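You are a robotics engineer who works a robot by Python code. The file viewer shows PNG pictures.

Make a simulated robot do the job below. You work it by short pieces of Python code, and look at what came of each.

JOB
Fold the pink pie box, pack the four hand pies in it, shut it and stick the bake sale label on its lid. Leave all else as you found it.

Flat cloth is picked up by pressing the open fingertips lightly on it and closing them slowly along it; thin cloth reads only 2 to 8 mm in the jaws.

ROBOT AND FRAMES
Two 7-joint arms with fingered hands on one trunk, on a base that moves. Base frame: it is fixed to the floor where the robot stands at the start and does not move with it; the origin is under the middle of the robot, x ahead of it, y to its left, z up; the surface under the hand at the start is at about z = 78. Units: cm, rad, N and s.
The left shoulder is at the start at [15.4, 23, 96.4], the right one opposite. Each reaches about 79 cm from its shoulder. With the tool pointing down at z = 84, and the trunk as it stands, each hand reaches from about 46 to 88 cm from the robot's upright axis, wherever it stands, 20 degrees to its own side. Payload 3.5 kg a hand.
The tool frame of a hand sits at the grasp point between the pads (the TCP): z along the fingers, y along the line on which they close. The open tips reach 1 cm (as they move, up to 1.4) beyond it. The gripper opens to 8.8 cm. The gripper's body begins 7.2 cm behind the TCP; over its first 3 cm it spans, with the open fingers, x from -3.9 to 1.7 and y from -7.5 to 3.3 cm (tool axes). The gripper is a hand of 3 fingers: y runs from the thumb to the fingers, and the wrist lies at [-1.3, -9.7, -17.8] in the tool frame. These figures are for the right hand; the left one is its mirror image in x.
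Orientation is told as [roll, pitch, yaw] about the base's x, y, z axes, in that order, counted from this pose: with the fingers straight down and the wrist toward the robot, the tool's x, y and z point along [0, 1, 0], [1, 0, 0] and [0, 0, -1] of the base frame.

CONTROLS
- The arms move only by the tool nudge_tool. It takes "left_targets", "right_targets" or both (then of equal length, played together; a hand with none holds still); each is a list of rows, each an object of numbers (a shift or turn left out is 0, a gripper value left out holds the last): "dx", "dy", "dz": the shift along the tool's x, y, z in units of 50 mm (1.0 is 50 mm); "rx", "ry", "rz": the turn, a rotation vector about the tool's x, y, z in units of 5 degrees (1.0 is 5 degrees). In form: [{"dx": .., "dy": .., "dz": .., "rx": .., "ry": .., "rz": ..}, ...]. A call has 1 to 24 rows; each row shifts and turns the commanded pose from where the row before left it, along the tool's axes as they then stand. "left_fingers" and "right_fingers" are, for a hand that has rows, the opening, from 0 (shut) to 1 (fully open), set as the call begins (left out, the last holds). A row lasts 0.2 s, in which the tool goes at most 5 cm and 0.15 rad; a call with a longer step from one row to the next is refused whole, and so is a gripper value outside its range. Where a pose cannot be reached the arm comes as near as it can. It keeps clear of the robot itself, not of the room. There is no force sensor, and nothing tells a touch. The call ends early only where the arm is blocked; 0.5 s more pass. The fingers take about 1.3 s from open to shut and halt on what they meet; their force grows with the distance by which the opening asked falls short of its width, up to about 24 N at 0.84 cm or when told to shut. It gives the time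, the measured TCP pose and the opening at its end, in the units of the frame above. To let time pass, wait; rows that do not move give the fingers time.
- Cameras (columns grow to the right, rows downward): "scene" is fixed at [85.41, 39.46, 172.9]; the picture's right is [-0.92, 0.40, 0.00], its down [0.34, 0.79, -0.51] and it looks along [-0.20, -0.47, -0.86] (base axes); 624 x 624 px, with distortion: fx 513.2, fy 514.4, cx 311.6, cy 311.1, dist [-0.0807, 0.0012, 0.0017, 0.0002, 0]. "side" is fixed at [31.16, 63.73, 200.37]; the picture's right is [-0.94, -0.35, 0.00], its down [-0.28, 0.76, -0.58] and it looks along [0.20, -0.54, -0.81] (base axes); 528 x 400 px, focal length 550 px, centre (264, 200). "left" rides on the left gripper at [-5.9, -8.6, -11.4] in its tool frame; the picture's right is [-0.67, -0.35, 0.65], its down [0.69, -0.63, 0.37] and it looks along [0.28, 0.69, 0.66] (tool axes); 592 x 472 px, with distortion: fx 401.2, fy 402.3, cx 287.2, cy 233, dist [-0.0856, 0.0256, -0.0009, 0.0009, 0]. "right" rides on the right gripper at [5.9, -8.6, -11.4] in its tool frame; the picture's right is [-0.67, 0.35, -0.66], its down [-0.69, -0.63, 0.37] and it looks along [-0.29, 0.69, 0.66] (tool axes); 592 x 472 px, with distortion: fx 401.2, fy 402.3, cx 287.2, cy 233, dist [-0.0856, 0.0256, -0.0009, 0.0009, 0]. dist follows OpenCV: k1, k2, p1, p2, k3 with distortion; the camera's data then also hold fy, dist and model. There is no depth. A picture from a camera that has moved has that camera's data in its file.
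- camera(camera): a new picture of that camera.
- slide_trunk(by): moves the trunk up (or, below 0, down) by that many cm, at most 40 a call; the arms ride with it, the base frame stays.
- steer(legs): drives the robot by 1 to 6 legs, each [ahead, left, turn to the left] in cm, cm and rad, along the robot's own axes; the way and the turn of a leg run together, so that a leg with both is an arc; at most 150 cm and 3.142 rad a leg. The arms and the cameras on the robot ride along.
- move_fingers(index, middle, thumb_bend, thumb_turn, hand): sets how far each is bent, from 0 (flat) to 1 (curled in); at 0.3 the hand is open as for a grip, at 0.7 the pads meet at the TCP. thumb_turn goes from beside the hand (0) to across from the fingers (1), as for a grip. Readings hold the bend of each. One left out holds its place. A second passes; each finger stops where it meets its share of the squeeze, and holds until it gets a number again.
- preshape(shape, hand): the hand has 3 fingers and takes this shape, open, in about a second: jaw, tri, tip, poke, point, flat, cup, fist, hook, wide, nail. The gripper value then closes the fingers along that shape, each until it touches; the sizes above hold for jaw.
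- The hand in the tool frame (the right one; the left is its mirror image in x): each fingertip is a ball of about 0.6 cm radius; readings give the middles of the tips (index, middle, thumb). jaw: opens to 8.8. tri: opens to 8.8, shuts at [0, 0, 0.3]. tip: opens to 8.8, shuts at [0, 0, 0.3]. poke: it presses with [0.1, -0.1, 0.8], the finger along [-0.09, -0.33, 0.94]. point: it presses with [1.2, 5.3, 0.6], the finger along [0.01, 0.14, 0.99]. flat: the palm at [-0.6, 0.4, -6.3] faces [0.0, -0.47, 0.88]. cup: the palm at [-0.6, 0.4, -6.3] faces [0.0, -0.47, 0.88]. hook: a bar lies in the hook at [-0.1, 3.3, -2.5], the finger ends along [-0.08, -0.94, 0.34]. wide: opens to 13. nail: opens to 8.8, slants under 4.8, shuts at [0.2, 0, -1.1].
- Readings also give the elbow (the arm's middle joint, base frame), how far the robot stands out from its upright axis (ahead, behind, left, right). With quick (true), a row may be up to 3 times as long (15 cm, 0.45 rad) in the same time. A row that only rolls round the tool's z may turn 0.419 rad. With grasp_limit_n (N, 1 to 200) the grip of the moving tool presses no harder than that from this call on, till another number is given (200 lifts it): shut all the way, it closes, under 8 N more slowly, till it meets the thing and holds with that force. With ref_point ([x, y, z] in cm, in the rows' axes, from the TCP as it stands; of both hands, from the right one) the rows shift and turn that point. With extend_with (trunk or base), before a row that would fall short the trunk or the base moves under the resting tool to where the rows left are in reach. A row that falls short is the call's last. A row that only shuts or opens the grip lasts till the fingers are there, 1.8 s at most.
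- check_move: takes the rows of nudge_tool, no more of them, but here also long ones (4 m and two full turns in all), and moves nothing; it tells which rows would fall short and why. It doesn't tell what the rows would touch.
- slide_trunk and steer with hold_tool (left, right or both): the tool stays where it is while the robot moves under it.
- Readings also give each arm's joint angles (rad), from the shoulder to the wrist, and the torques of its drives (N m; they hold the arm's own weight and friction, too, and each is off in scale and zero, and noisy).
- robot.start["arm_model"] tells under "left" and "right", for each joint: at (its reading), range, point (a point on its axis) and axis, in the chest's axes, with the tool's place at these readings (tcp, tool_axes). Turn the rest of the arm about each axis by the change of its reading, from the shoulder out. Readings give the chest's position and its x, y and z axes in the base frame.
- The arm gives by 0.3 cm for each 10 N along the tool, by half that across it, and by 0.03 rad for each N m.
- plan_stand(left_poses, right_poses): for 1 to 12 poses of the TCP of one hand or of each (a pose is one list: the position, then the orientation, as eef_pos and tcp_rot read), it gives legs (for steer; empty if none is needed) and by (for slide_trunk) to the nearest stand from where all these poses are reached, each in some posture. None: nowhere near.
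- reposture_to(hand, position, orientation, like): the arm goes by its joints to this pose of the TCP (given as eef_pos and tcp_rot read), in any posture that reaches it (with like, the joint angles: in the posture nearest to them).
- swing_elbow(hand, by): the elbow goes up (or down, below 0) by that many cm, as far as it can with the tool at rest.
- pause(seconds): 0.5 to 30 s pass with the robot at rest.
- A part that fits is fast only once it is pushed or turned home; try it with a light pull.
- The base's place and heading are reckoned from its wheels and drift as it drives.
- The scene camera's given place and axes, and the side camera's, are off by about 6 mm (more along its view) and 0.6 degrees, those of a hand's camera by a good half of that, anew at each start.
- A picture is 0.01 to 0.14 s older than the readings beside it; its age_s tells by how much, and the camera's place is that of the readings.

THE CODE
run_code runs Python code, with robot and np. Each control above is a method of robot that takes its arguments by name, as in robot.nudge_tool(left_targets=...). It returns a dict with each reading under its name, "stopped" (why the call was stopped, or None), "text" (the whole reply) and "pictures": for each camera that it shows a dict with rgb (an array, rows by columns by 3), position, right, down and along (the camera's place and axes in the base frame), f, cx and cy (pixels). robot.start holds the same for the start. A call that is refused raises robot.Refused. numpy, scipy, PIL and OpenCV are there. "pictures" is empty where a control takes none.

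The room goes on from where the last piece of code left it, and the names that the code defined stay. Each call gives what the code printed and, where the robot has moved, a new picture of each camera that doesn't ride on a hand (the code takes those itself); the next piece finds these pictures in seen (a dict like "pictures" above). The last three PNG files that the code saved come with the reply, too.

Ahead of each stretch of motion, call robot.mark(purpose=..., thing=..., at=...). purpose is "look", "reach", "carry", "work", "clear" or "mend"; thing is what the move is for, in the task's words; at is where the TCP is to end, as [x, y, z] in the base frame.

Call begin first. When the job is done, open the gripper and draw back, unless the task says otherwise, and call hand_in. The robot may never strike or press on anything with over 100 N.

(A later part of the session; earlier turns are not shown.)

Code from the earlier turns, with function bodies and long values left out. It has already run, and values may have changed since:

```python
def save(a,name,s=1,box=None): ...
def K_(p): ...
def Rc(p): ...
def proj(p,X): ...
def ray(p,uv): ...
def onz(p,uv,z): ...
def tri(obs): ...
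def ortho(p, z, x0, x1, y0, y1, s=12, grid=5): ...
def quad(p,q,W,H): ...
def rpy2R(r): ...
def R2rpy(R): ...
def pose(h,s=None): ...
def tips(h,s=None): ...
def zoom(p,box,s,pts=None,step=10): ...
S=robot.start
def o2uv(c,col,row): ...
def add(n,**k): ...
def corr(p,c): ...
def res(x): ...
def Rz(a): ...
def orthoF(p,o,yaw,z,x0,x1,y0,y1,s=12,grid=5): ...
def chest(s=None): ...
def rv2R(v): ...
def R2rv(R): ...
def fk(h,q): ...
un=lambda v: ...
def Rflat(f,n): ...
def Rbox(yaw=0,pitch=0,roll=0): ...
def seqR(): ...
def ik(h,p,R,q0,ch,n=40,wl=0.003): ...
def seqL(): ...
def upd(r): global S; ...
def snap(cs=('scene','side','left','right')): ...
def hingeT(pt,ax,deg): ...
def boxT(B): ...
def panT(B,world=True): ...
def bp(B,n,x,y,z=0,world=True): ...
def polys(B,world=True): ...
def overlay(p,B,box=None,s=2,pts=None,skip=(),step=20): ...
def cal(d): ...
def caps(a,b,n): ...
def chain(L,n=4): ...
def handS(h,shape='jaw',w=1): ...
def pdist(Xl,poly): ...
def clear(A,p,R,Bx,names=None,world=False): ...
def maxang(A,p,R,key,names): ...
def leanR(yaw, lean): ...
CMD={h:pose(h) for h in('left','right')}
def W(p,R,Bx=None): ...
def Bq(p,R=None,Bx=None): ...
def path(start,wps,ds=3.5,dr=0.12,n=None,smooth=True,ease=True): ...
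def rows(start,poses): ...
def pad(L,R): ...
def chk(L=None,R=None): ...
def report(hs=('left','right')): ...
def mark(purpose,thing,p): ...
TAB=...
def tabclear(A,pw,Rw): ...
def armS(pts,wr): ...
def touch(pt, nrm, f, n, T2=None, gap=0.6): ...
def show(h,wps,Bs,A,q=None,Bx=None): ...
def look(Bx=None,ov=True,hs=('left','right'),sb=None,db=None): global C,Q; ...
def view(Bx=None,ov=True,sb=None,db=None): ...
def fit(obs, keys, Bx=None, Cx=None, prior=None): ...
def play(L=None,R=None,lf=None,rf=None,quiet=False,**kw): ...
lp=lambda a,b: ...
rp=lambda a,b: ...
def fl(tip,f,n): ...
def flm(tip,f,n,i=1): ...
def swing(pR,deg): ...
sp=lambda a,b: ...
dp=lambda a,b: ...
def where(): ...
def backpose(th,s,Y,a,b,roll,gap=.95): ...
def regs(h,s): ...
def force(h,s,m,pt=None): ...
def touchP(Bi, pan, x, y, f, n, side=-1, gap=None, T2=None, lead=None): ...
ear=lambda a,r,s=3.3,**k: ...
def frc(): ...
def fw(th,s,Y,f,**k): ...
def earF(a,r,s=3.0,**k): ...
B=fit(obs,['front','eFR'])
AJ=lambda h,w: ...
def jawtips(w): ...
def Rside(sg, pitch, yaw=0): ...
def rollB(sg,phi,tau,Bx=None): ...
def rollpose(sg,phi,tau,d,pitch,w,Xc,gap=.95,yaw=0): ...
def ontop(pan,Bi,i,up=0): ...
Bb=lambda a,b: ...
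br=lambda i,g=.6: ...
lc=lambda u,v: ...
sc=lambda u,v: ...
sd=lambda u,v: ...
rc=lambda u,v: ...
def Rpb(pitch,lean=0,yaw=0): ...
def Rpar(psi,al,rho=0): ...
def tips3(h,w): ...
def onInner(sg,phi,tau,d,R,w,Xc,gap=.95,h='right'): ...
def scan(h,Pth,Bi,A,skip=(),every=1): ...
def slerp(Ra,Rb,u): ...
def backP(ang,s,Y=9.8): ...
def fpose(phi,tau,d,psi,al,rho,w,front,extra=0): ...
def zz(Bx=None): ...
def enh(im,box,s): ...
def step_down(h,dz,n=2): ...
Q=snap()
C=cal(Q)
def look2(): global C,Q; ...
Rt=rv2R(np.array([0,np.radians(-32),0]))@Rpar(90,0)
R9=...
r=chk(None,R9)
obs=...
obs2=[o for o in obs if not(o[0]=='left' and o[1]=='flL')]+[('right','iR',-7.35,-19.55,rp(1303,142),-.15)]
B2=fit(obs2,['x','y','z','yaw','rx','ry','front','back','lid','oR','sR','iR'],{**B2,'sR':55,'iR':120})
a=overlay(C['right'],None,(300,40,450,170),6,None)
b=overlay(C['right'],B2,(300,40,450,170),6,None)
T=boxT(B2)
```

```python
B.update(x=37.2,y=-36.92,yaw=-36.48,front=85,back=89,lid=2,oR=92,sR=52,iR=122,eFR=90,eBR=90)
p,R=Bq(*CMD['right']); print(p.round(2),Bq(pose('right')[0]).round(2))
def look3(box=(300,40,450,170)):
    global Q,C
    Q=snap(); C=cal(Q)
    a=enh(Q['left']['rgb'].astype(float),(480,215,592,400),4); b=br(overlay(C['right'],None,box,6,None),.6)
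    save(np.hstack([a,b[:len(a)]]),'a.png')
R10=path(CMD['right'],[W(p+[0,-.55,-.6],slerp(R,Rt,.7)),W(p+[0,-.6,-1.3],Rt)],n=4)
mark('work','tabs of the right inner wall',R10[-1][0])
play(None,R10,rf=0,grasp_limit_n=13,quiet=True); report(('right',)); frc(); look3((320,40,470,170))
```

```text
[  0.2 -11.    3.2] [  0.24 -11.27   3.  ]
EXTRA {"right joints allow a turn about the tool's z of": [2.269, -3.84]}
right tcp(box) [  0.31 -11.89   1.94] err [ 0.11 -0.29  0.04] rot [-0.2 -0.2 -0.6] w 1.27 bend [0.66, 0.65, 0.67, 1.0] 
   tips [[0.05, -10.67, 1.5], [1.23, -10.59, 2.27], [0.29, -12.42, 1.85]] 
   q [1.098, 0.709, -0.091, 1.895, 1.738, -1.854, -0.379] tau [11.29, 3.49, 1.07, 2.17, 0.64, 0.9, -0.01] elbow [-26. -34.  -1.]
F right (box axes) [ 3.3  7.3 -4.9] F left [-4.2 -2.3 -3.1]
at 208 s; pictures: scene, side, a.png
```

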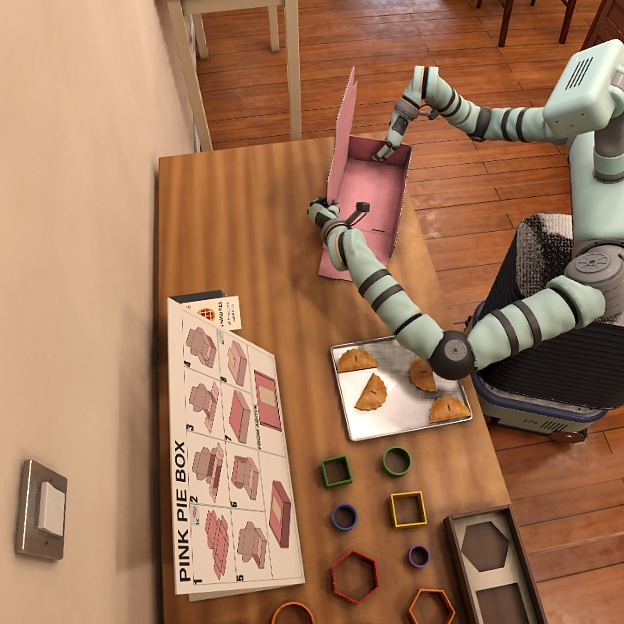

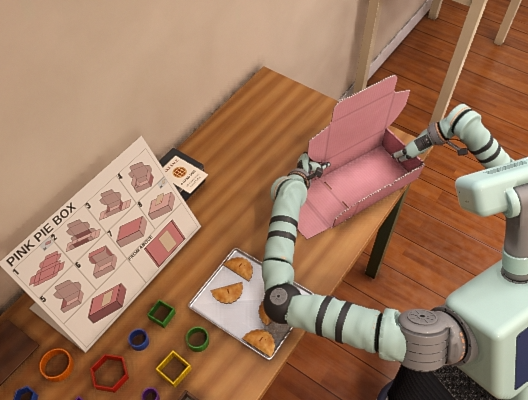

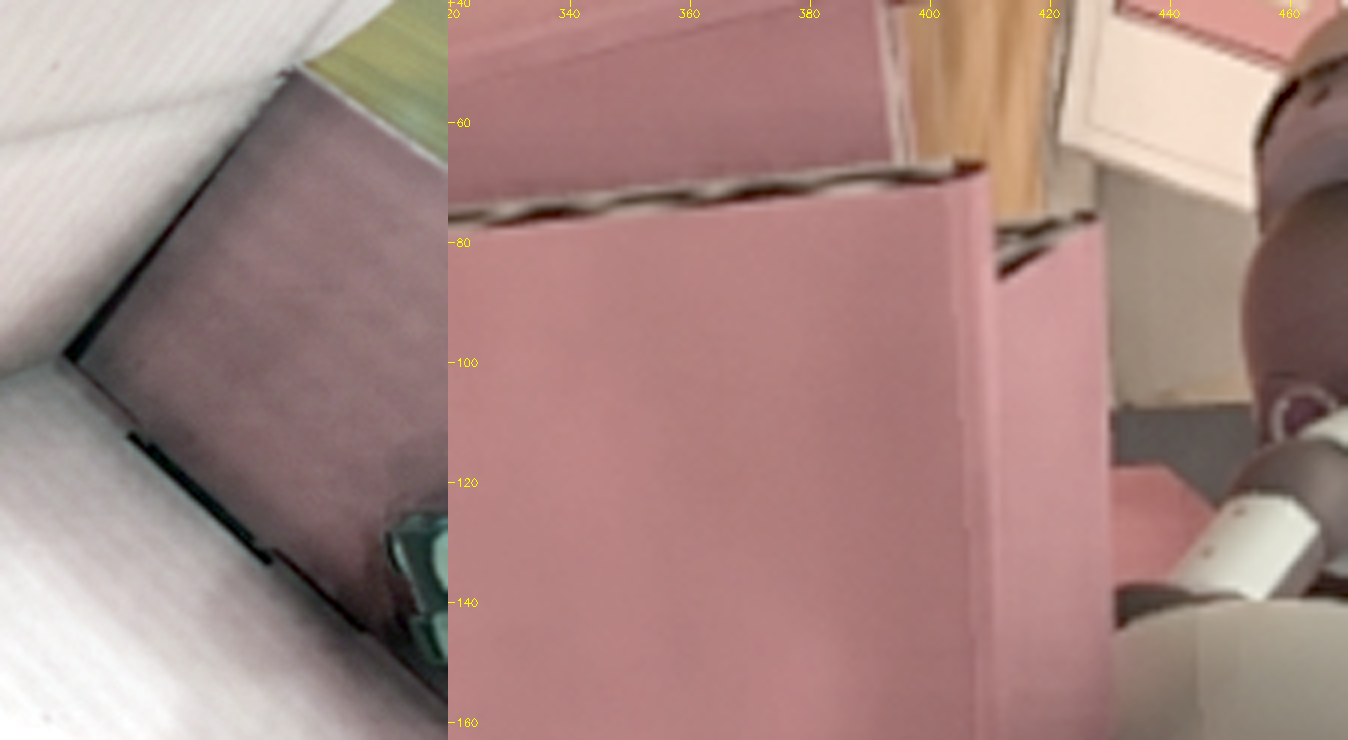

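```python
p,R=Bq(*CMD['right'])
play(None,path(CMD['right'],[W(p+[0,-.2,-1.0],R)],n=3),quiet=True); report(('right',)); frc(); look3((330,30,480,160))
```

```text
EXTRA {"right joints allow a turn about the tool's z of": [2.269, -3.84]}
right tcp(box) [ 1.000e-02 -1.176e+01  1.630e+00] err [-0.19  0.05  0.73] rot [-0.5  0.5 -0.8] w 1.19 bend [0.67, 0.65, 0.73, 1.0] 
   tips [[-0.25, -10.54, 1.19], [0.94, -10.46, 1.94], [0.21, -12.22, 1.71]] 
   q [1.093, 0.709, -0.096, 1.887, 1.74, -1.85, -0.38] tau [2.07, 4.12, -2.94, -1.01, 0.04, -1.48, -0.28] elbow [-27. -34.  -1.]
F right (box axes) [  3.6   3.4 -20.4] F left [-4.7 -0.7 -4.5]
at 209 s; pictures: scene, side, a.png
```

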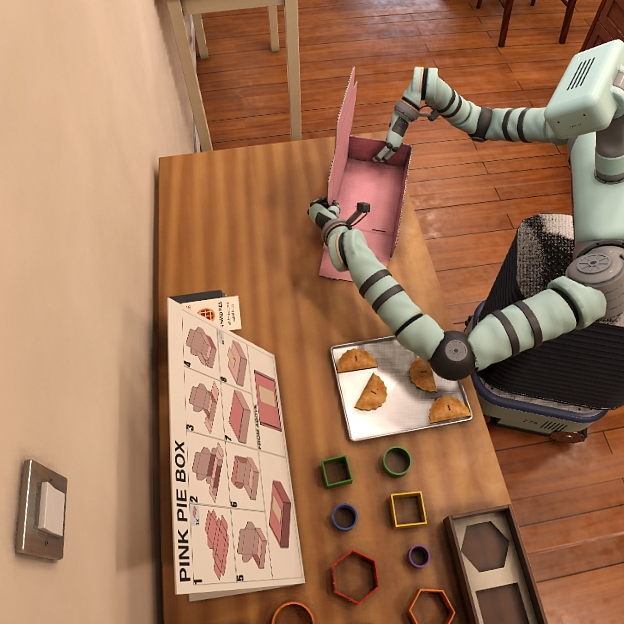

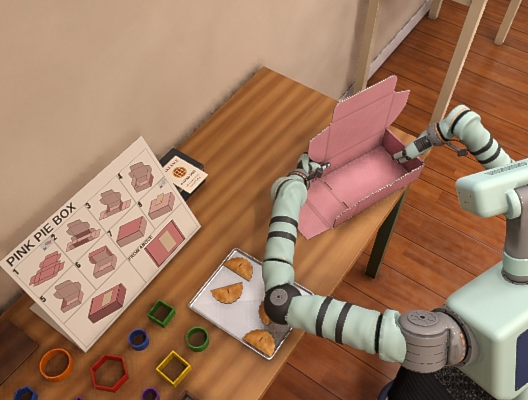

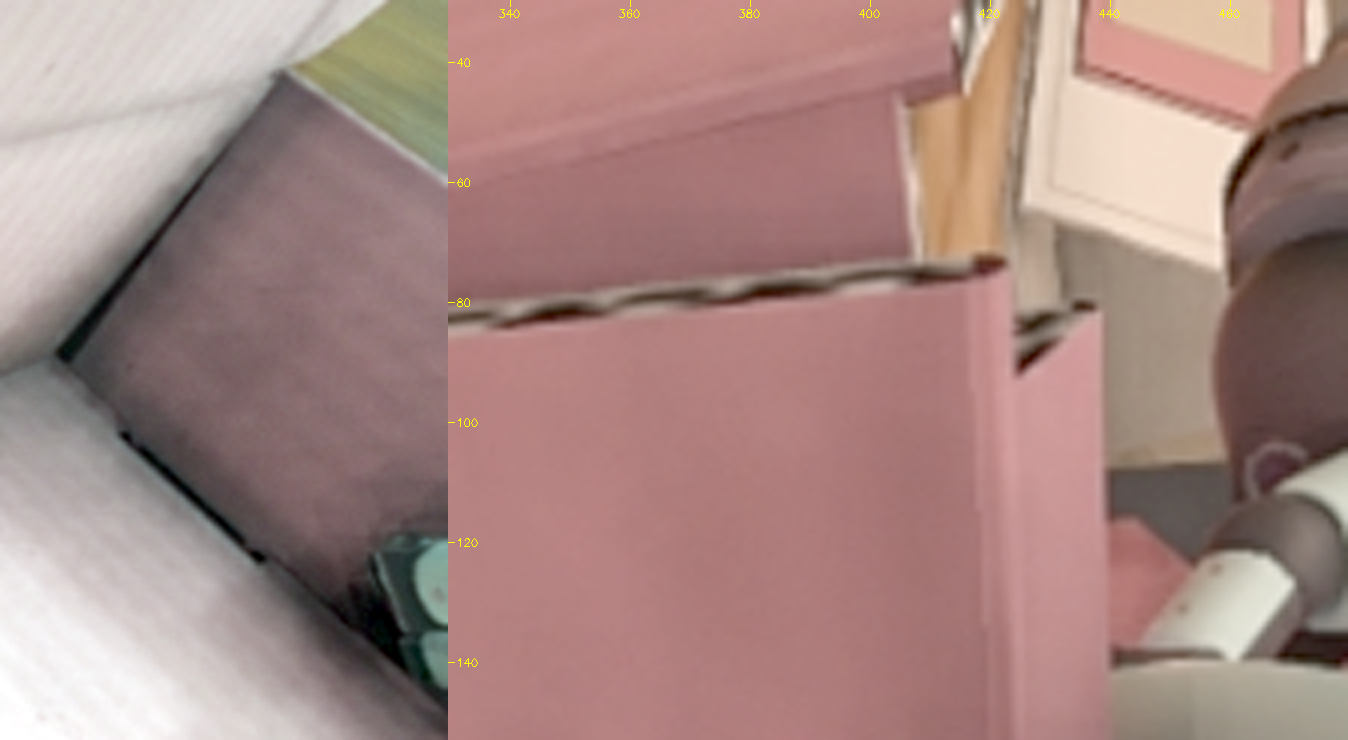

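```python
p,R=Bq(*CMD['right'])
play(None,path(CMD['right'],[W(p+[.15,-.2,-1.1],R)],n=3),quiet=True); report(('right',)); frc(); look3((340,30,490,160))
```

```text
EXTRA {"right joints allow a turn about the tool's z of": [2.094, -3.665]}
right tcp(box) [ -0.07 -11.73   1.47] err [-0.42  0.27  1.67] rot [-0.5  1.5 -1.2] w 1.18 bend [0.67, 0.65, 0.73, 1.0] 
   tips [[-0.37, -10.65, 1.08], [0.87, -10.44, 1.76], [0.2, -12.25, 1.5]] 
   q [1.096, 0.712, -0.106, 1.869, 1.745, -1.85, -0.374] tau [-8.16, 4.52, -7.45, -5.46, -1.26, -4.08, -0.71] elbow [-26. -34.  -1.]
F right (box axes) [  8.9  -0.  -39.4] F left [-5.   1.2 -4.6]
at 210 s; pictures: scene, side, a.png
```

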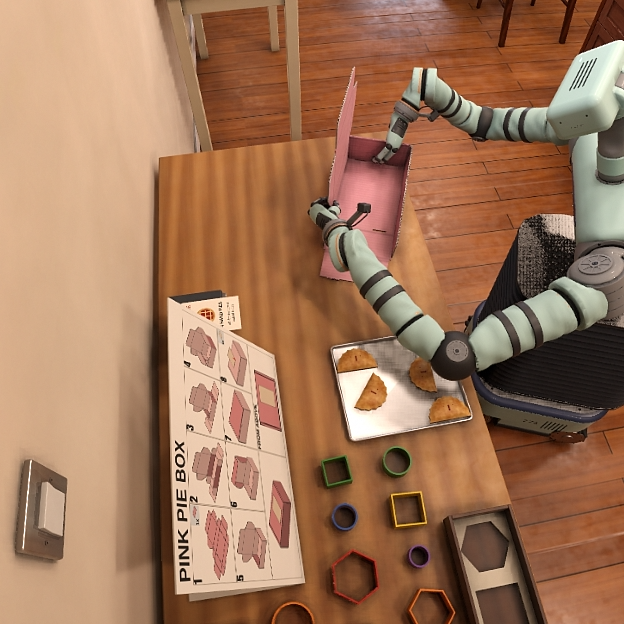

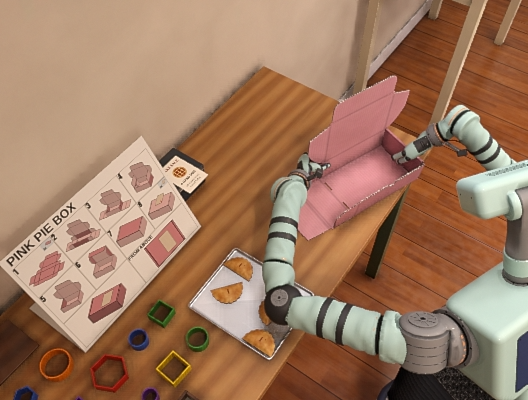

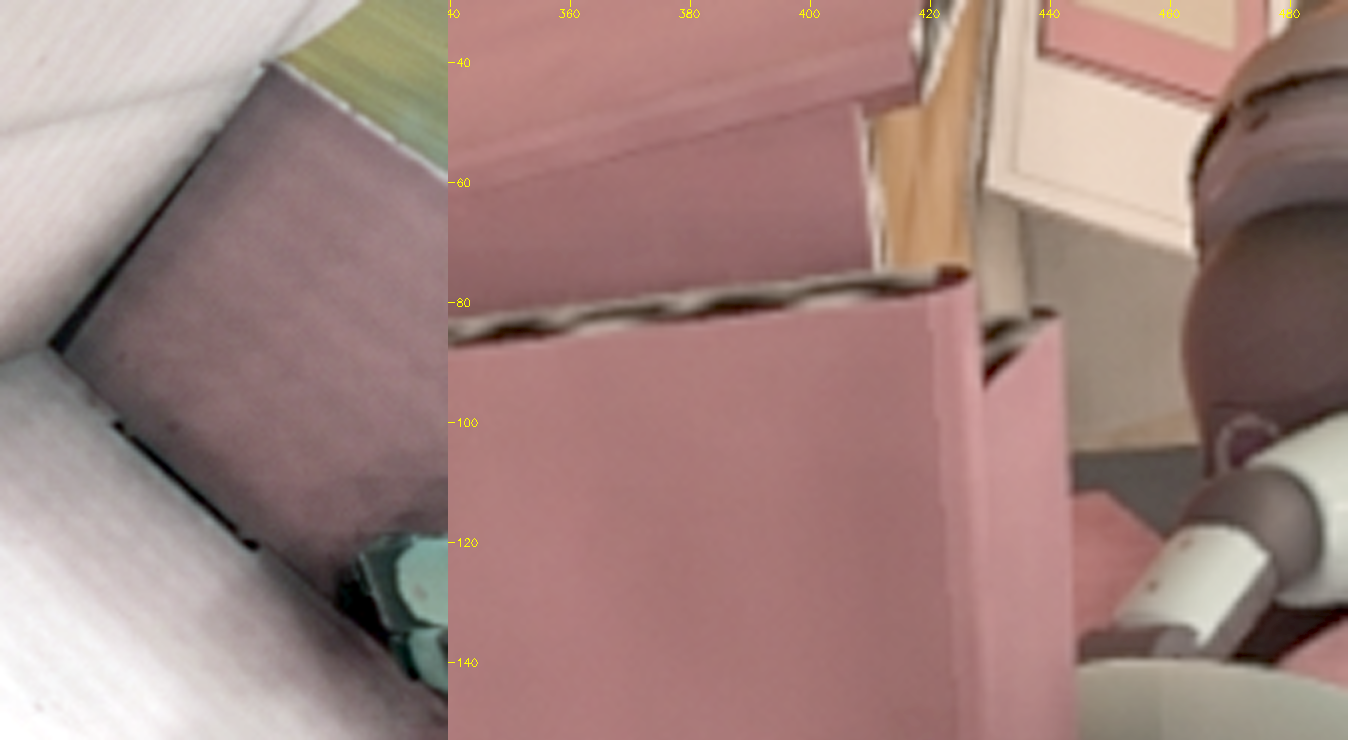

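```python
p,R=Bq(*CMD['right']); print(p)
mark('mend','tabs of the right inner wall',W(np.array([0.1,-11.7,1.5]),R)[0])
play(None,path(CMD['right'],[W(np.array([0.15,-11.6,1.9]),R)],n=2),rf=.1,quiet=True); report(('right',)); frc(); look3((320,30,470,160))
import shutil; shutil.copy('a.png','b.png')
play(None,path(CMD['right'],[W(np.array([0.25,-11.8,0.35]),R)],n=3),quiet=True); report(('right',)); frc(); look3((340,30,490,160))
```

```text
[  0.35208834 -12.00443801  -0.2       ]
EXTRA {"right joints allow a turn about the tool's z of": [2.269, -3.84]}
right tcp(box) [  0.42 -11.83   1.94] err [ 0.27 -0.23  0.04] rot [-0.5  0.  -0.4] w 1.14 bend [0.66, 0.64, 0.68, 1.0] 
   tips [[0.08, -10.67, 1.53], [1.33, -10.52, 2.26], [0.59, -12.34, 1.79]] 
   q [1.103, 0.723, -0.103, 1.892, 1.745, -1.843, -0.379] tau [12.98, 4.25, 4.07, 3.59, 0.41, 1.07, -0.05] elbow [-26. -34.  -1.]
F right (box axes) [1.5 3.8 2.2] F left [-1.7 -1.4 -2.9]
EXTRA {"right joints allow a turn about the tool's z of": [2.094, -3.665]}
right tcp(box) [  0.1  -11.88   1.3 ] err [-0.15 -0.08  0.95] rot [-0.5  1.2 -0.8] w 1.14 bend [0.67, 0.64, 0.68, 1.0] 
   tips [[-0.26, -10.79, 0.91], [1.03, -10.58, 1.6], [0.43, -12.57, 1.3]] 
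   q [1.089, 0.703, -0.099, 1.88, 1.74, -1.855, -0.377] tau [-1.14, 4.21, -4.18, -1.42, -0.02, -2.23, -0.45] elbow [-27. -34.  -1.]
F right (box axes) [  3.6   2.  -24.3] F left [-2.5  0.7 -3.6]
at 212 s; pictures: scene, side, b.png, a.png
```

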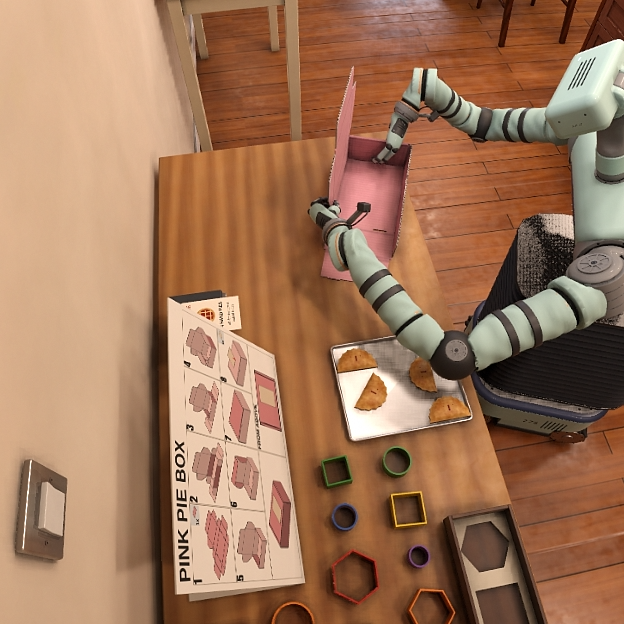

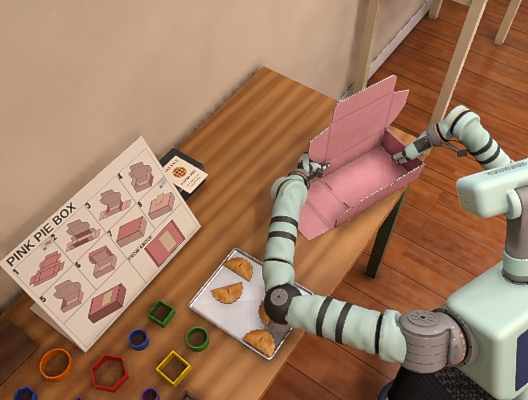

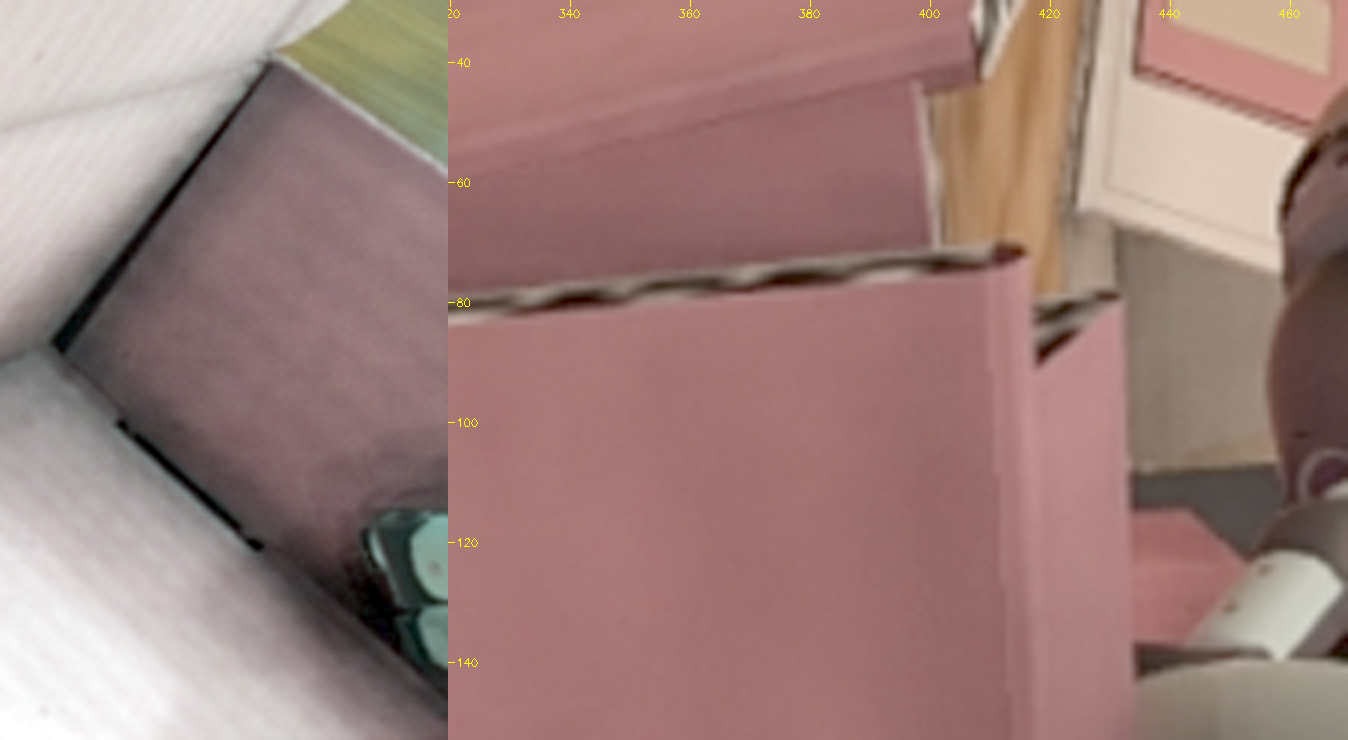

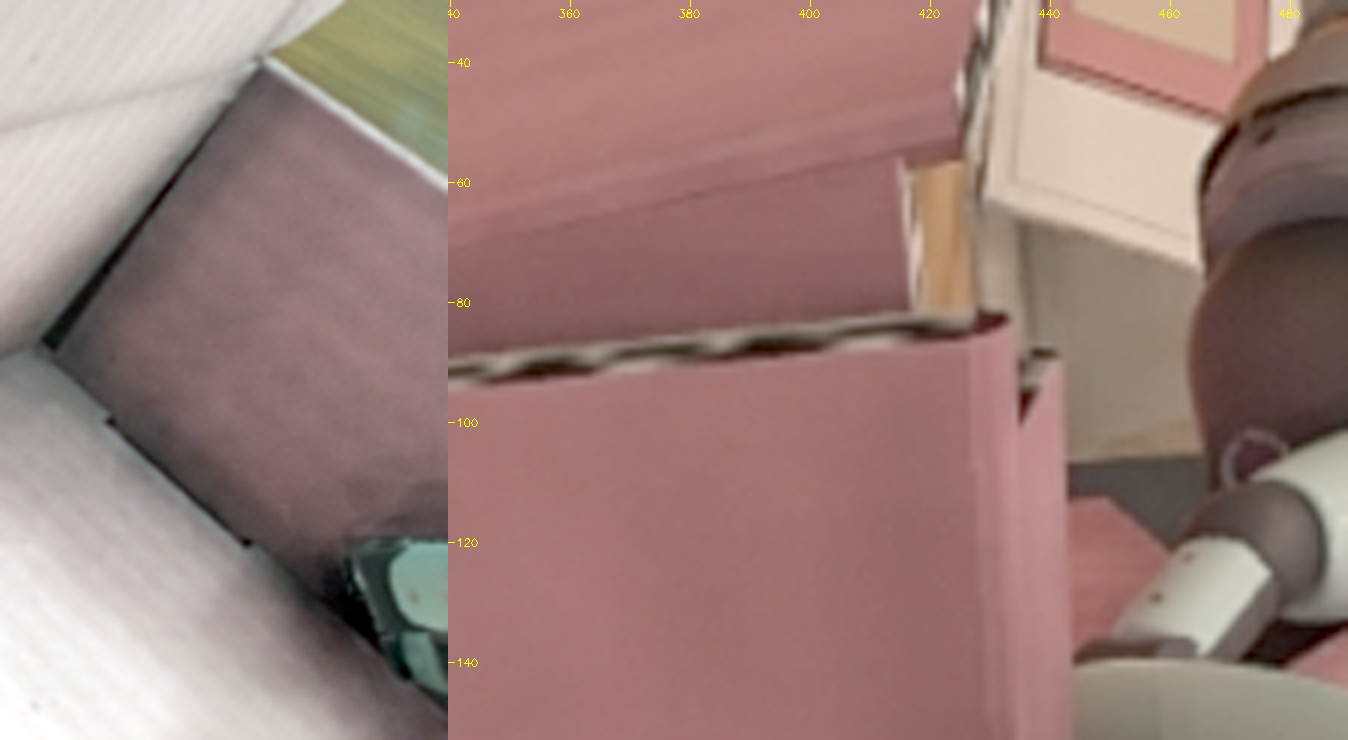

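```python
p,R=Bq(*CMD['right'])
play(None,path(CMD['right'],[W(p+[.05,0,-.55],R)],n=2),quiet=True); report(('right',)); frc(); look3((340,30,490,160)); shutil.copy('a.png','b.png')
play(None,path(CMD['right'],[W(np.array([0.15,-11.5,2.1]),R)],n=3),rf=.25,quiet=True); report(('right',)); frc(); look3((320,30,470,160))
```

```text
EXTRA {"right joints allow a turn about the tool's z of": [2.094, -3.665]}
right tcp(box) [ -0.09 -11.62   1.11] err [-0.39  0.18  1.31] rot [-0.7  1.8 -1. ] w 1.22 bend [0.67, 0.64, 0.67, 1.0] 
   tips [[-0.31, -10.44, 0.78], [0.82, -10.26, 1.39], [0.24, -12.31, 1.09]] 
   q [1.091, 0.703, -0.106, 1.871, 1.74, -1.855, -0.372] tau [-5.28, 4.06, -6.32, -3.38, -0.68, -3.01, -0.7] elbow [-27. -34.  -1.]
F right (box axes) [  7.5   2.7 -32.8] F left [-3.6  1.8 -3.4]
EXTRA {"right joints allow a turn about the tool's z of": [2.269, -3.84]}
right tcp(box) [  0.28 -11.57   1.92] err [ 0.13 -0.07 -0.18] rot [-0.3 -0.3 -0.3] w 2.17 bend [0.6, 0.61, 0.6, 1.0] 
   tips [[0.03, -9.89, 1.4], [1.22, -9.86, 2.11], [0.36, -13.37, 1.8]] 
   q [1.1, 0.71, -0.101, 1.895, 1.737, -1.843, -0.384] tau [11.37, 5.31, 3.95, 2.76, 0.07, 0.34, -0.05] elbow [-26. -34.  -1.]
F right (box axes) [0.5 0.4 0.1] F left [-1.9  1.3 -3.3]
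at 215 s; pictures: scene, side, b.png, a.png
```

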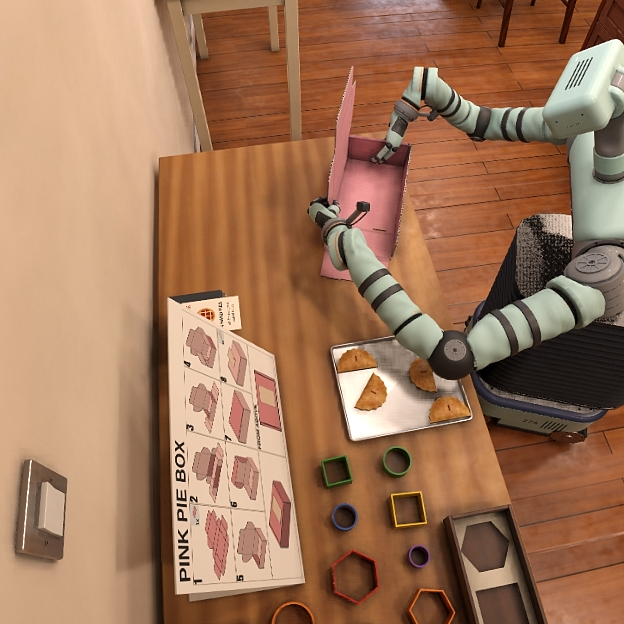

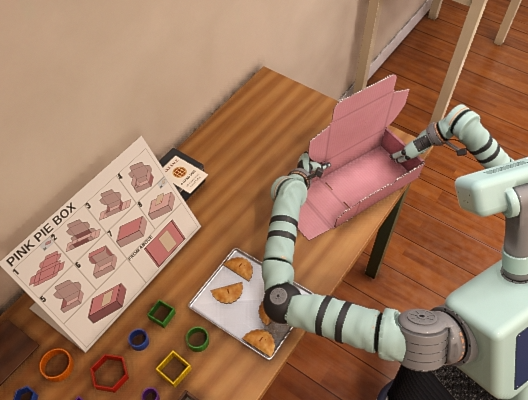

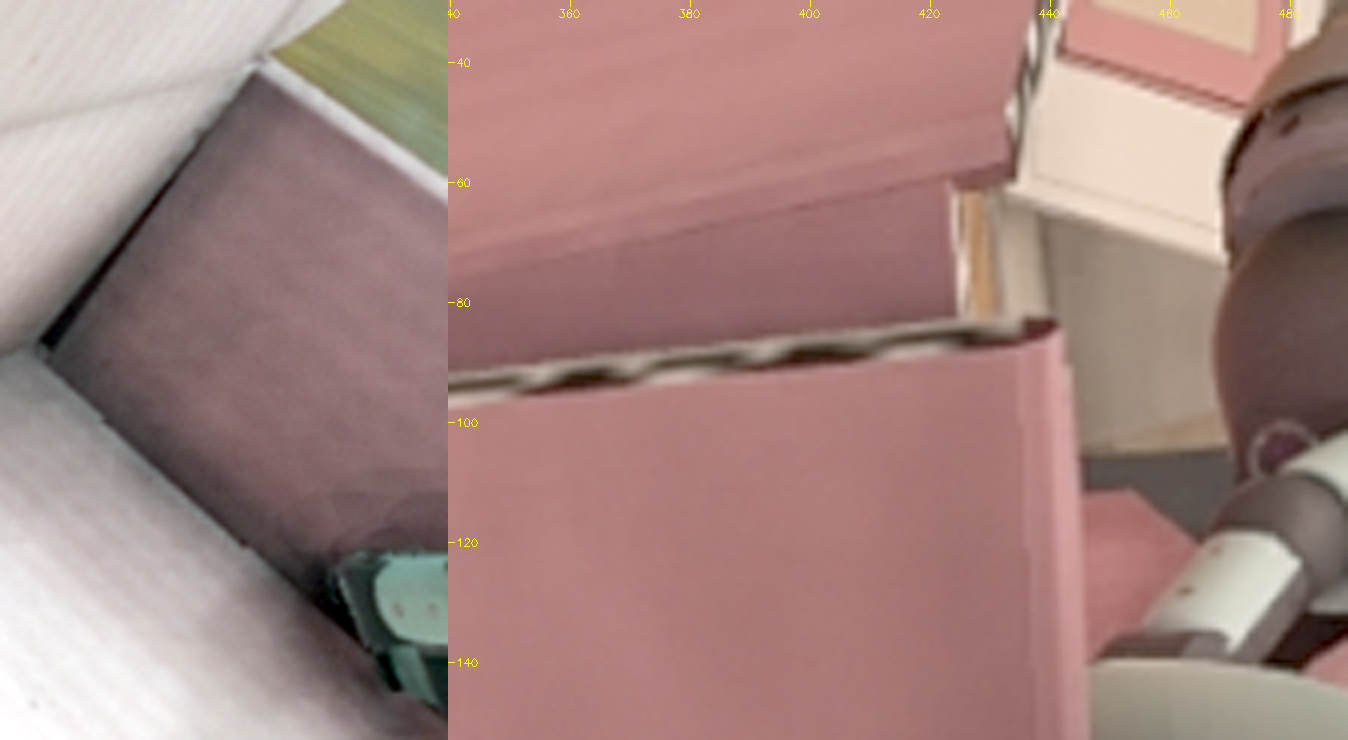

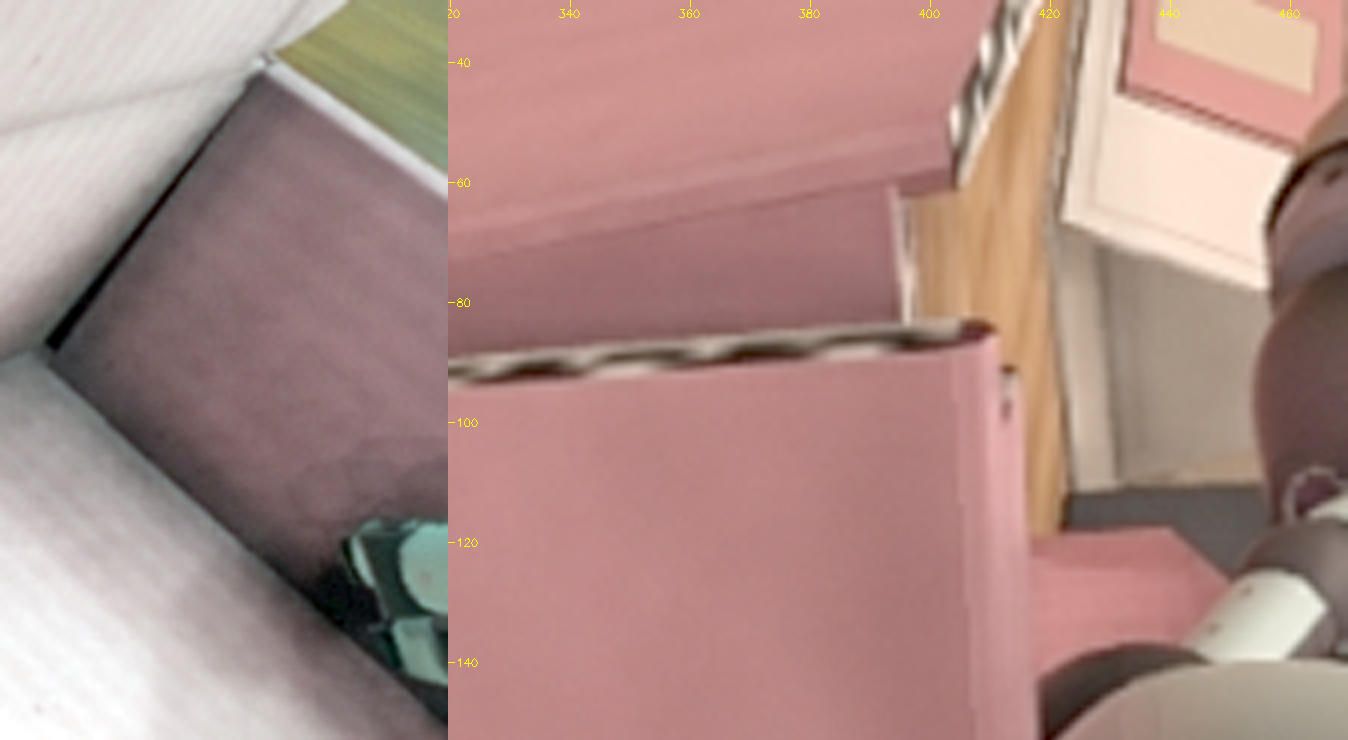

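```python
p,R=Bq(*CMD['right'])
mark('work','right wall of the pie box',W(np.array([0.1,-11.6,1.3]),R)[0])
play(None,path(CMD['right'],[W(np.array([0.15,-11.55,1.7]),R)],n=3)+path(W(np.array([0.15,-11.55,1.7]),R),[W(np.array([0.2,-11.65,0.45]),R)],n=2),rf=0,grasp_limit_n=16,quiet=True); report(); frc()
B.update(oR=89,sR=88,iR=92,front=86); look()
```

```text
EXTRA {"right joints allow a turn about the tool's z of": [2.094, -3.84]}
left tcp(box) [7.45 9.62 5.11] err [-0.17  0.28  0.26] rot [-0.  -0.2 -0.2] w 0.03 bend [0.71, 0.71, 0.7, 1.0] 
   tips [[7.72, 9.12, 5.46], [7.78, 9.79, 4.02], [6.84, 9.54, 5.03]] 
   q [1.435, 0.977, -0.829, 1.473, 2.009, -0.66, 0.869] tau [15.22, 5.16, 4.41, 0.53, -0.01, -0.72, -0.3] elbow [-23.  44.   9.]
right tcp(box) [ -0.02 -11.52   1.12] err [-0.22  0.13  0.67] rot [-0.5  0.9 -0.5] w 0.6 bend [0.7, 0.7, 0.67, 1.0] 
   tips [[-0.06, -10.85, 0.65], [0.92, -10.86, 1.39], [0.21, -12.46, 1.06]] 
   q [1.086, 0.707, -0.11, 1.881, 1.731, -1.834, -0.389] tau [0.0, 5.62, -2.56, -1.41, -0.51, -2.36, -0.44] elbow [-27. -34.  -1.]
F right (box axes) [  4.5  -1.2 -21.1] F left [-3.2  3.2 -4.3]
at 216 s; pictures: scene, side, a.png, b.png
```

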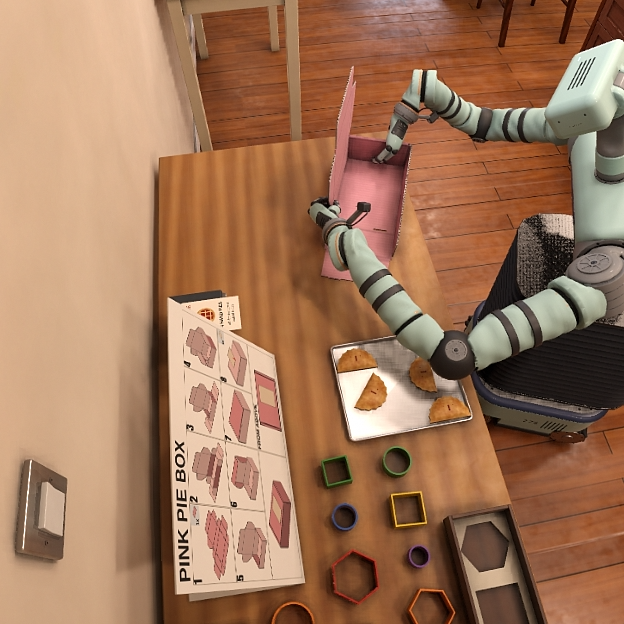

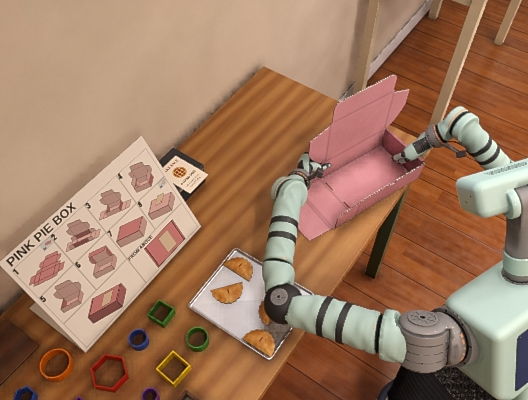

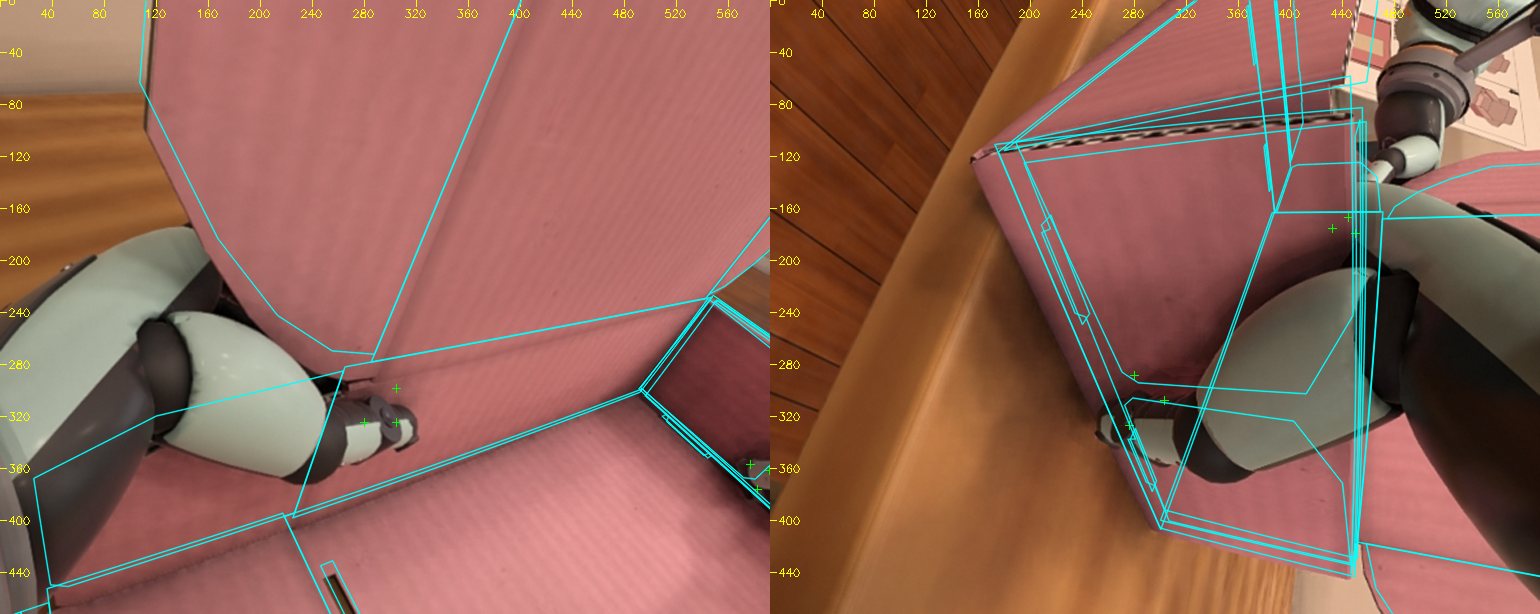

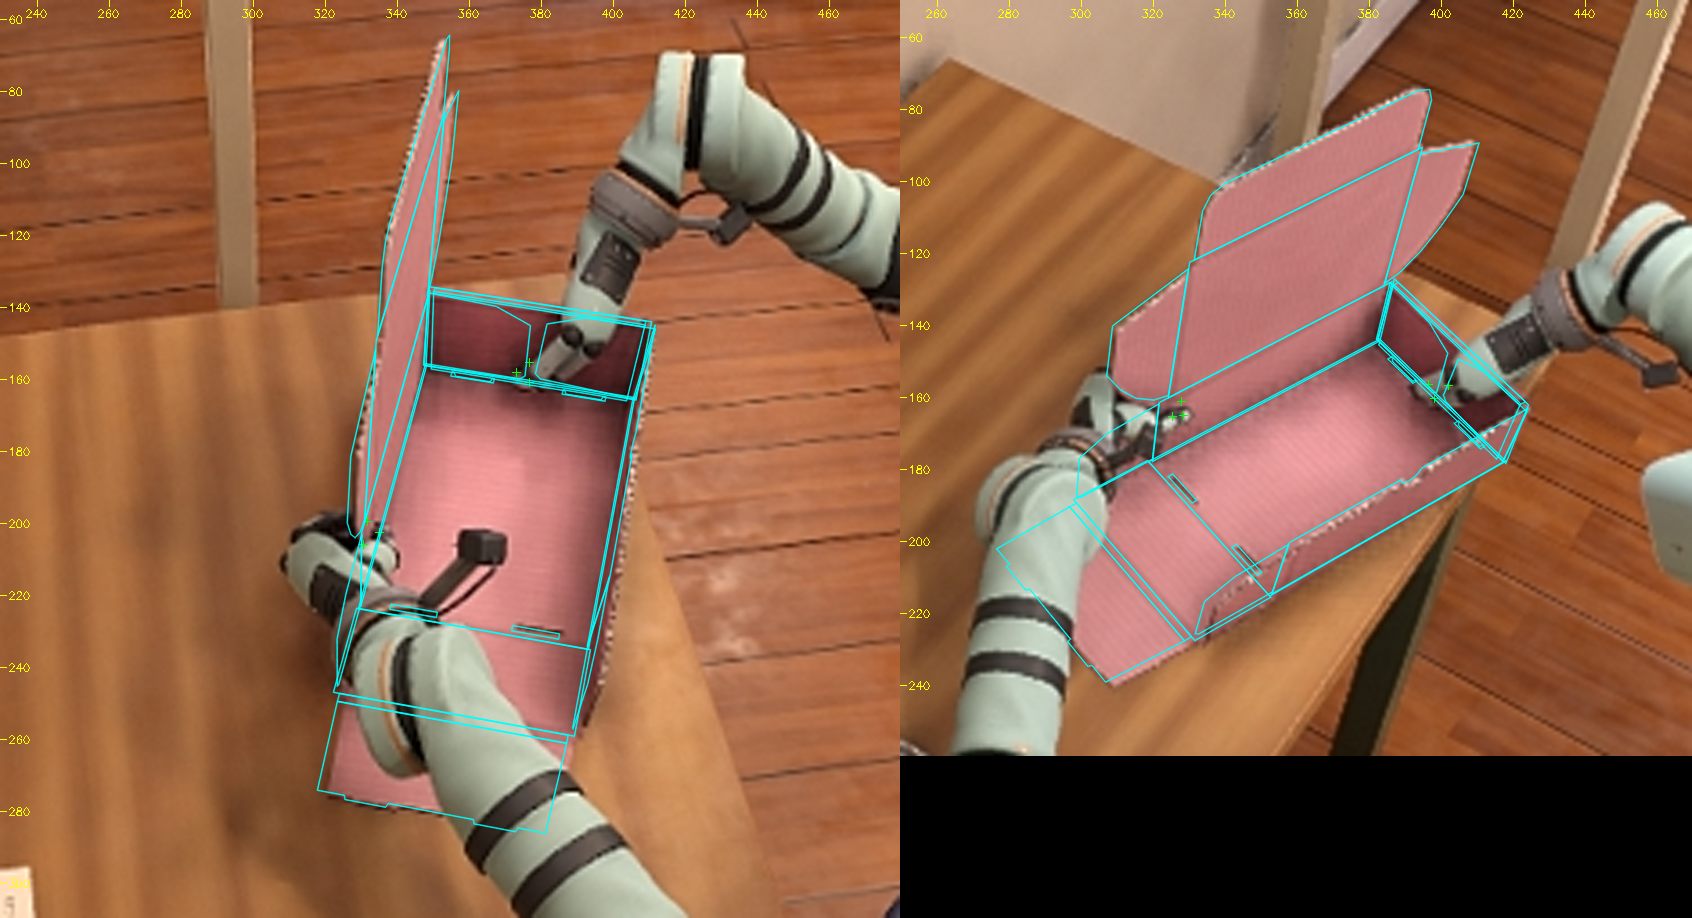

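```python
obs=[('scene','iL',7.1,26.5,sp(326,794)),('scene','base',-5.6,11.2,sp(562,632),0),('scene','base',-2.5,11.2,sp(515,625),0),('side','iL',-7.1,26.5,dp(1113,685)),('side','base',5.6,11.2,dp(1172,476),0),('side','base',2.5,11.2,dp(1195,503),0),
('scene','front',-14.75,-11.5,sp(656,325)),('side','front',-14.75,-11.5,dp(1526,404)),('right','oR',-7.75,-11.8,rp(972,161),-.15),('right','oR',-7.75,-18.9,rp(1352,115),-.2),('right','oR',7.75,-11.8,rp(1158,531),-.25),
('left','base',5.6,11.2,lp(334,575),0),('left','base',7.5,-11.1,lp(642,389),0),('scene','eFL',-13,18.8,sp(600,700))]
B2=fit(obs,['x','y','yaw','front','oR'],B); B.update(B2)
def Rzy(z,y=(1,0,0)):
    z=un(np.array(z,float)); y=np.array(y,float); y=un(y-z*(y@z)); return np.c_[np.cross(y,z),y,z]
def pushsim(h,Pth,pan,A,Bi,th0=0,skip=(),mono=True,thmax=175):
    Bi=dict(Bi); th=th0; q=np.array(S[h+'_joint angles'])
    for i,(pw,Rw) in enumerate(Pth):
        p,R=Bq(pw,Rw)
        if not mono: th=th0
        while th<thmax and clear(A,p,R,{**Bi,pan:th},[pan])[pan][0]<.12: th+=1
        Bi[pan]=th; c=clear(A,p,R,Bi); k=c[pan][1]; T=panT(Bi,False)[pan]; xl=(p+R@A[k,:3]-T[:3,3])@T[:3,:3]
        cc=sorted([x for x in c.items() if x[0]!=pan and x[0] not in skip],key=lambda k:k[1][0])[:2]
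        q,e1,_,_=ik(h,pw,Rw,q,chest())
        print(i,p.round(1),'th',th,'d',c[pan][0],'sph',k,xl.round(1),cc,'tab',tabclear(A,pw,Rw)[0],'ik',round(e1,1),q.round(1))
AL0=AJ('left',0)
pL,RL=Bq(*CMD['left']); print(pL.round(2),RL.round(2))
R27=Rzy((0,-.88,-.47))
out=path(CMD['left'],[W(pL+[0.2,1.5,1.2],RL),W(np.array([8.3,16.5,8]),R27),W(np.array([9.2,21.3,7.6]),R27)],ds=3)
scan('left',out,B,AJ('left',.45))
wp=[(np.array([10.8,21.3,6.2]),R27),(np.array([10.4,17.6,4.4]),R27),(np.array([7.4,17.2,4.3]),Rzy((0,-.85,-.52))),(np.array([4.2,15.3,4.3]),Rzy((.08,-.76,-.64))),(np.array([2.2,12.2,4.3]),Rzy((.25,-.6,-.76))),(np.array([2.4,9.3,4.3]),Rzy((.42,-.42,-.8))),(np.array([4.0,7.4,4.3]),Rzy((.52,-.3,-.8)))]
sw=path(out[-1],[W(*w) for w in wp],ds=1.9,dr=.1)
pushsim('left',sw,'eBL',AL0,B)
```

```text
{'x': np.float64(37.01), 'y': np.float64(-36.93), 'yaw': np.float64(-35.47), 'front': np.float64(85.59), 'oR': np.float64(91.01)} res [  0.4  -0.8   1.2   1.5   1.2   1.1  -0.1   1.    0.3   1.    1.2   0.6
   0.1  -1.3   2.6   2.    4.9  -2.2   3.5   0.5   0.    1.1  -1.2  -1.
  -2.    1.   -1.1 -10.2]
[7.93 9.32 4.85] [[ 0.09  0.98 -0.16]
 [ 0.45 -0.18 -0.88]
 [-0.89  0.01 -0.45]]
0 [ 8.1 10.5  5.8] [('flL', (0.85, 26)), ('eBL', (1.12, 29))] tab 4.56 ik 0.0 [ 1.4  1.  -0.8  1.4  2.  -0.7  0.9]
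1 [ 8.2 12.7  7. ] [('eBL', (1.48, 35)), ('flL', (1.61, 30))] tab 5.72 ik 0.0 [ 1.4  1.  -0.8  1.5  2.  -0.7  1. ]
2 [ 8.2 15.2  7.9] [('eBL', (1.77, 35)), ('flL', (2.09, 35))] tab 6.56 ik 0.0 [ 1.4  1.1 -0.8  1.6  1.9 -0.6  1.1]
3 [ 8.5 17.7  8. ] [('eBL', (1.93, 35)), ('flL', (3.3, 35))] tab 6.69 ik 0.0 [ 1.4  1.2 -0.8  1.6  1.9 -0.6  1.1]
4 [ 8.9 20.2  7.8] [('eBL', (2.4, 35)), ('flL', (5.07, 35))] tab 6.51 ik 0.0 [ 1.3  1.2 -0.7  1.5  2.  -0.7  1. ]
5 [ 9.2 21.3  7.6] [('eBL', (2.74, 35)), ('flL', (6.05, 35))] tab 6.29 ik 0.0 [ 1.3  1.2 -0.7  1.5  2.  -0.7  0.9]
0 [10.2 21.5  6.8] th 0 d 2.66 sph 35 [14.4 21.2 -1.9] [('iL', (6.26, 23)), ('sL', (6.53, 23))] tab 5.51 ik 0.0 [ 1.3  1.2 -0.7  1.4  2.1 -0.7  0.9]
1 [11.  20.7  5.7] th 0 d 2.39 sph 35 [13.3 20.5 -2.7] [('iL', (5.71, 35)), ('oL', (5.72, 35))] tab 4.42 ik 0.0 [ 1.3  1.1 -0.7  1.4  2.1 -0.7  0.8]
2 [11.  18.7  4.8] th 0 d 1.14 sph 31 [13.2 19.7 -1.8] [('oL', (4.64, 35)), ('sL', (4.86, 35))] tab 3.45 ik 0.0 [ 1.3  1.1 -0.7  1.4  2.  -0.7  0.9]
3 [10.1 17.5  4.4] th 3 d 0.17 sph 30 [13.2 19.2 -1.1] [('oL', (3.9, 23)), ('sL', (4.32, 23))] tab 3.07 ik 0.0 [ 1.3  1.1 -0.7  1.5  1.9 -0.7  1. ]
4 [ 8.1 17.4  4.3] th 18 d 0.18 sph 30 [13.2 19.1 -1.1] [('oL', (2.91, 23)), ('sL', (3.26, 23))] tab 3.01 ik 0.0 [ 1.3  1.1 -0.8  1.6  1.8 -0.6  1.1]
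5 [ 6.4 16.7  4.3] th 34 d 0.17 sph 31 [12.7 18.1 -1.1] [('oL', (2.8, 23)), ('sL', (3.32, 23))] tab 3.03 ik 0.0 [ 1.3  1.2 -0.8  1.7  1.6 -0.7  1.3]
6 [ 4.7 15.7  4.3] th 52 d 0.12 sph 35 [11.7 16.8 -0.9] [('oL', (2.83, 23)), ('flL', (3.37, 5))] tab 3.06 ik 0.0 [ 1.3  1.2 -0.8  1.8  1.4 -0.7  1.6]
7 [ 3.5 14.7  4.3] th 68 d 0.17 sph 35 [11.7 17.1 -1. ] [('flL', (2.87, 3)), ('oL', (2.89, 23))] tab 3.12 ik 0.0 [ 1.3  1.2 -0.7  1.9  1.2 -0.9  1.7]
8 [ 2.7 13.5  4.3] th 82 d 0.15 sph 11 [12.2 16.  -0.9] [('flL', (2.72, 3)), ('oL', (2.95, 23))] tab 3.18 ik 0.0 [ 1.3  1.1 -0.7  2.   1.1 -1.   1.9]
9 [ 2.2 12.3  4.3] th 96 d 0.12 sph 11 [12.1 16.3 -0.9] [('flL', (2.93, 3)), ('oL', (3.02, 23))] tab 3.25 ik 0.0 [ 1.3  1.1 -0.8  2.   1.  -1.2  2. ]
10 [ 2.  11.2  4.3] th 108 d 0.14 sph 11 [12.1 16.5 -0.9] [('eFL', (2.09, 41)), ('base', (3.11, 23))] tab 3.34 ik 0.0 [ 1.4  1.  -0.8  2.1  0.9 -1.4  2.1]
11 [ 2.1 10.1  4.3] th 120 d 0.15 sph 11 [12.1 16.7 -0.9] [('eFL', (1.6, 41)), ('front', (2.87, 41))] tab 3.43 ik 0.0 [ 1.4  0.9 -0.8  2.1  0.8 -1.5  2.1]
12 [2.6 9.  4.3] th 132 d 0.12 sph 11 [12.2 16.7 -0.9] [('eFL', (1.26, 41)), ('front', (1.56, 41))] tab 3.42 ik 0.0 [ 1.4  0.8 -0.8  2.1  0.8 -1.6  2.1]
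13 [3.5 7.9 4.3] th 148 d 0.13 sph 7 [13.8 16.3 -1. ] [('front', (0.68, 41)), ('eFL', (0.89, 41))] tab 3.37 ik 0.0 [ 1.4  0.8 -0.9  2.   0.7 -1.7  2.1]
14 [4.  7.4 4.3] th 156 d 0.12 sph 7 [13.8 16.4 -1. ] [('front', (0.55, 41)), ('eFL', (0.77, 41))] tab 3.35 ik 0.0 [ 1.4  0.7 -0.9  2.   0.7 -1.7  2.1]
at 216 s; pictures: none, as the robot has not moved
```

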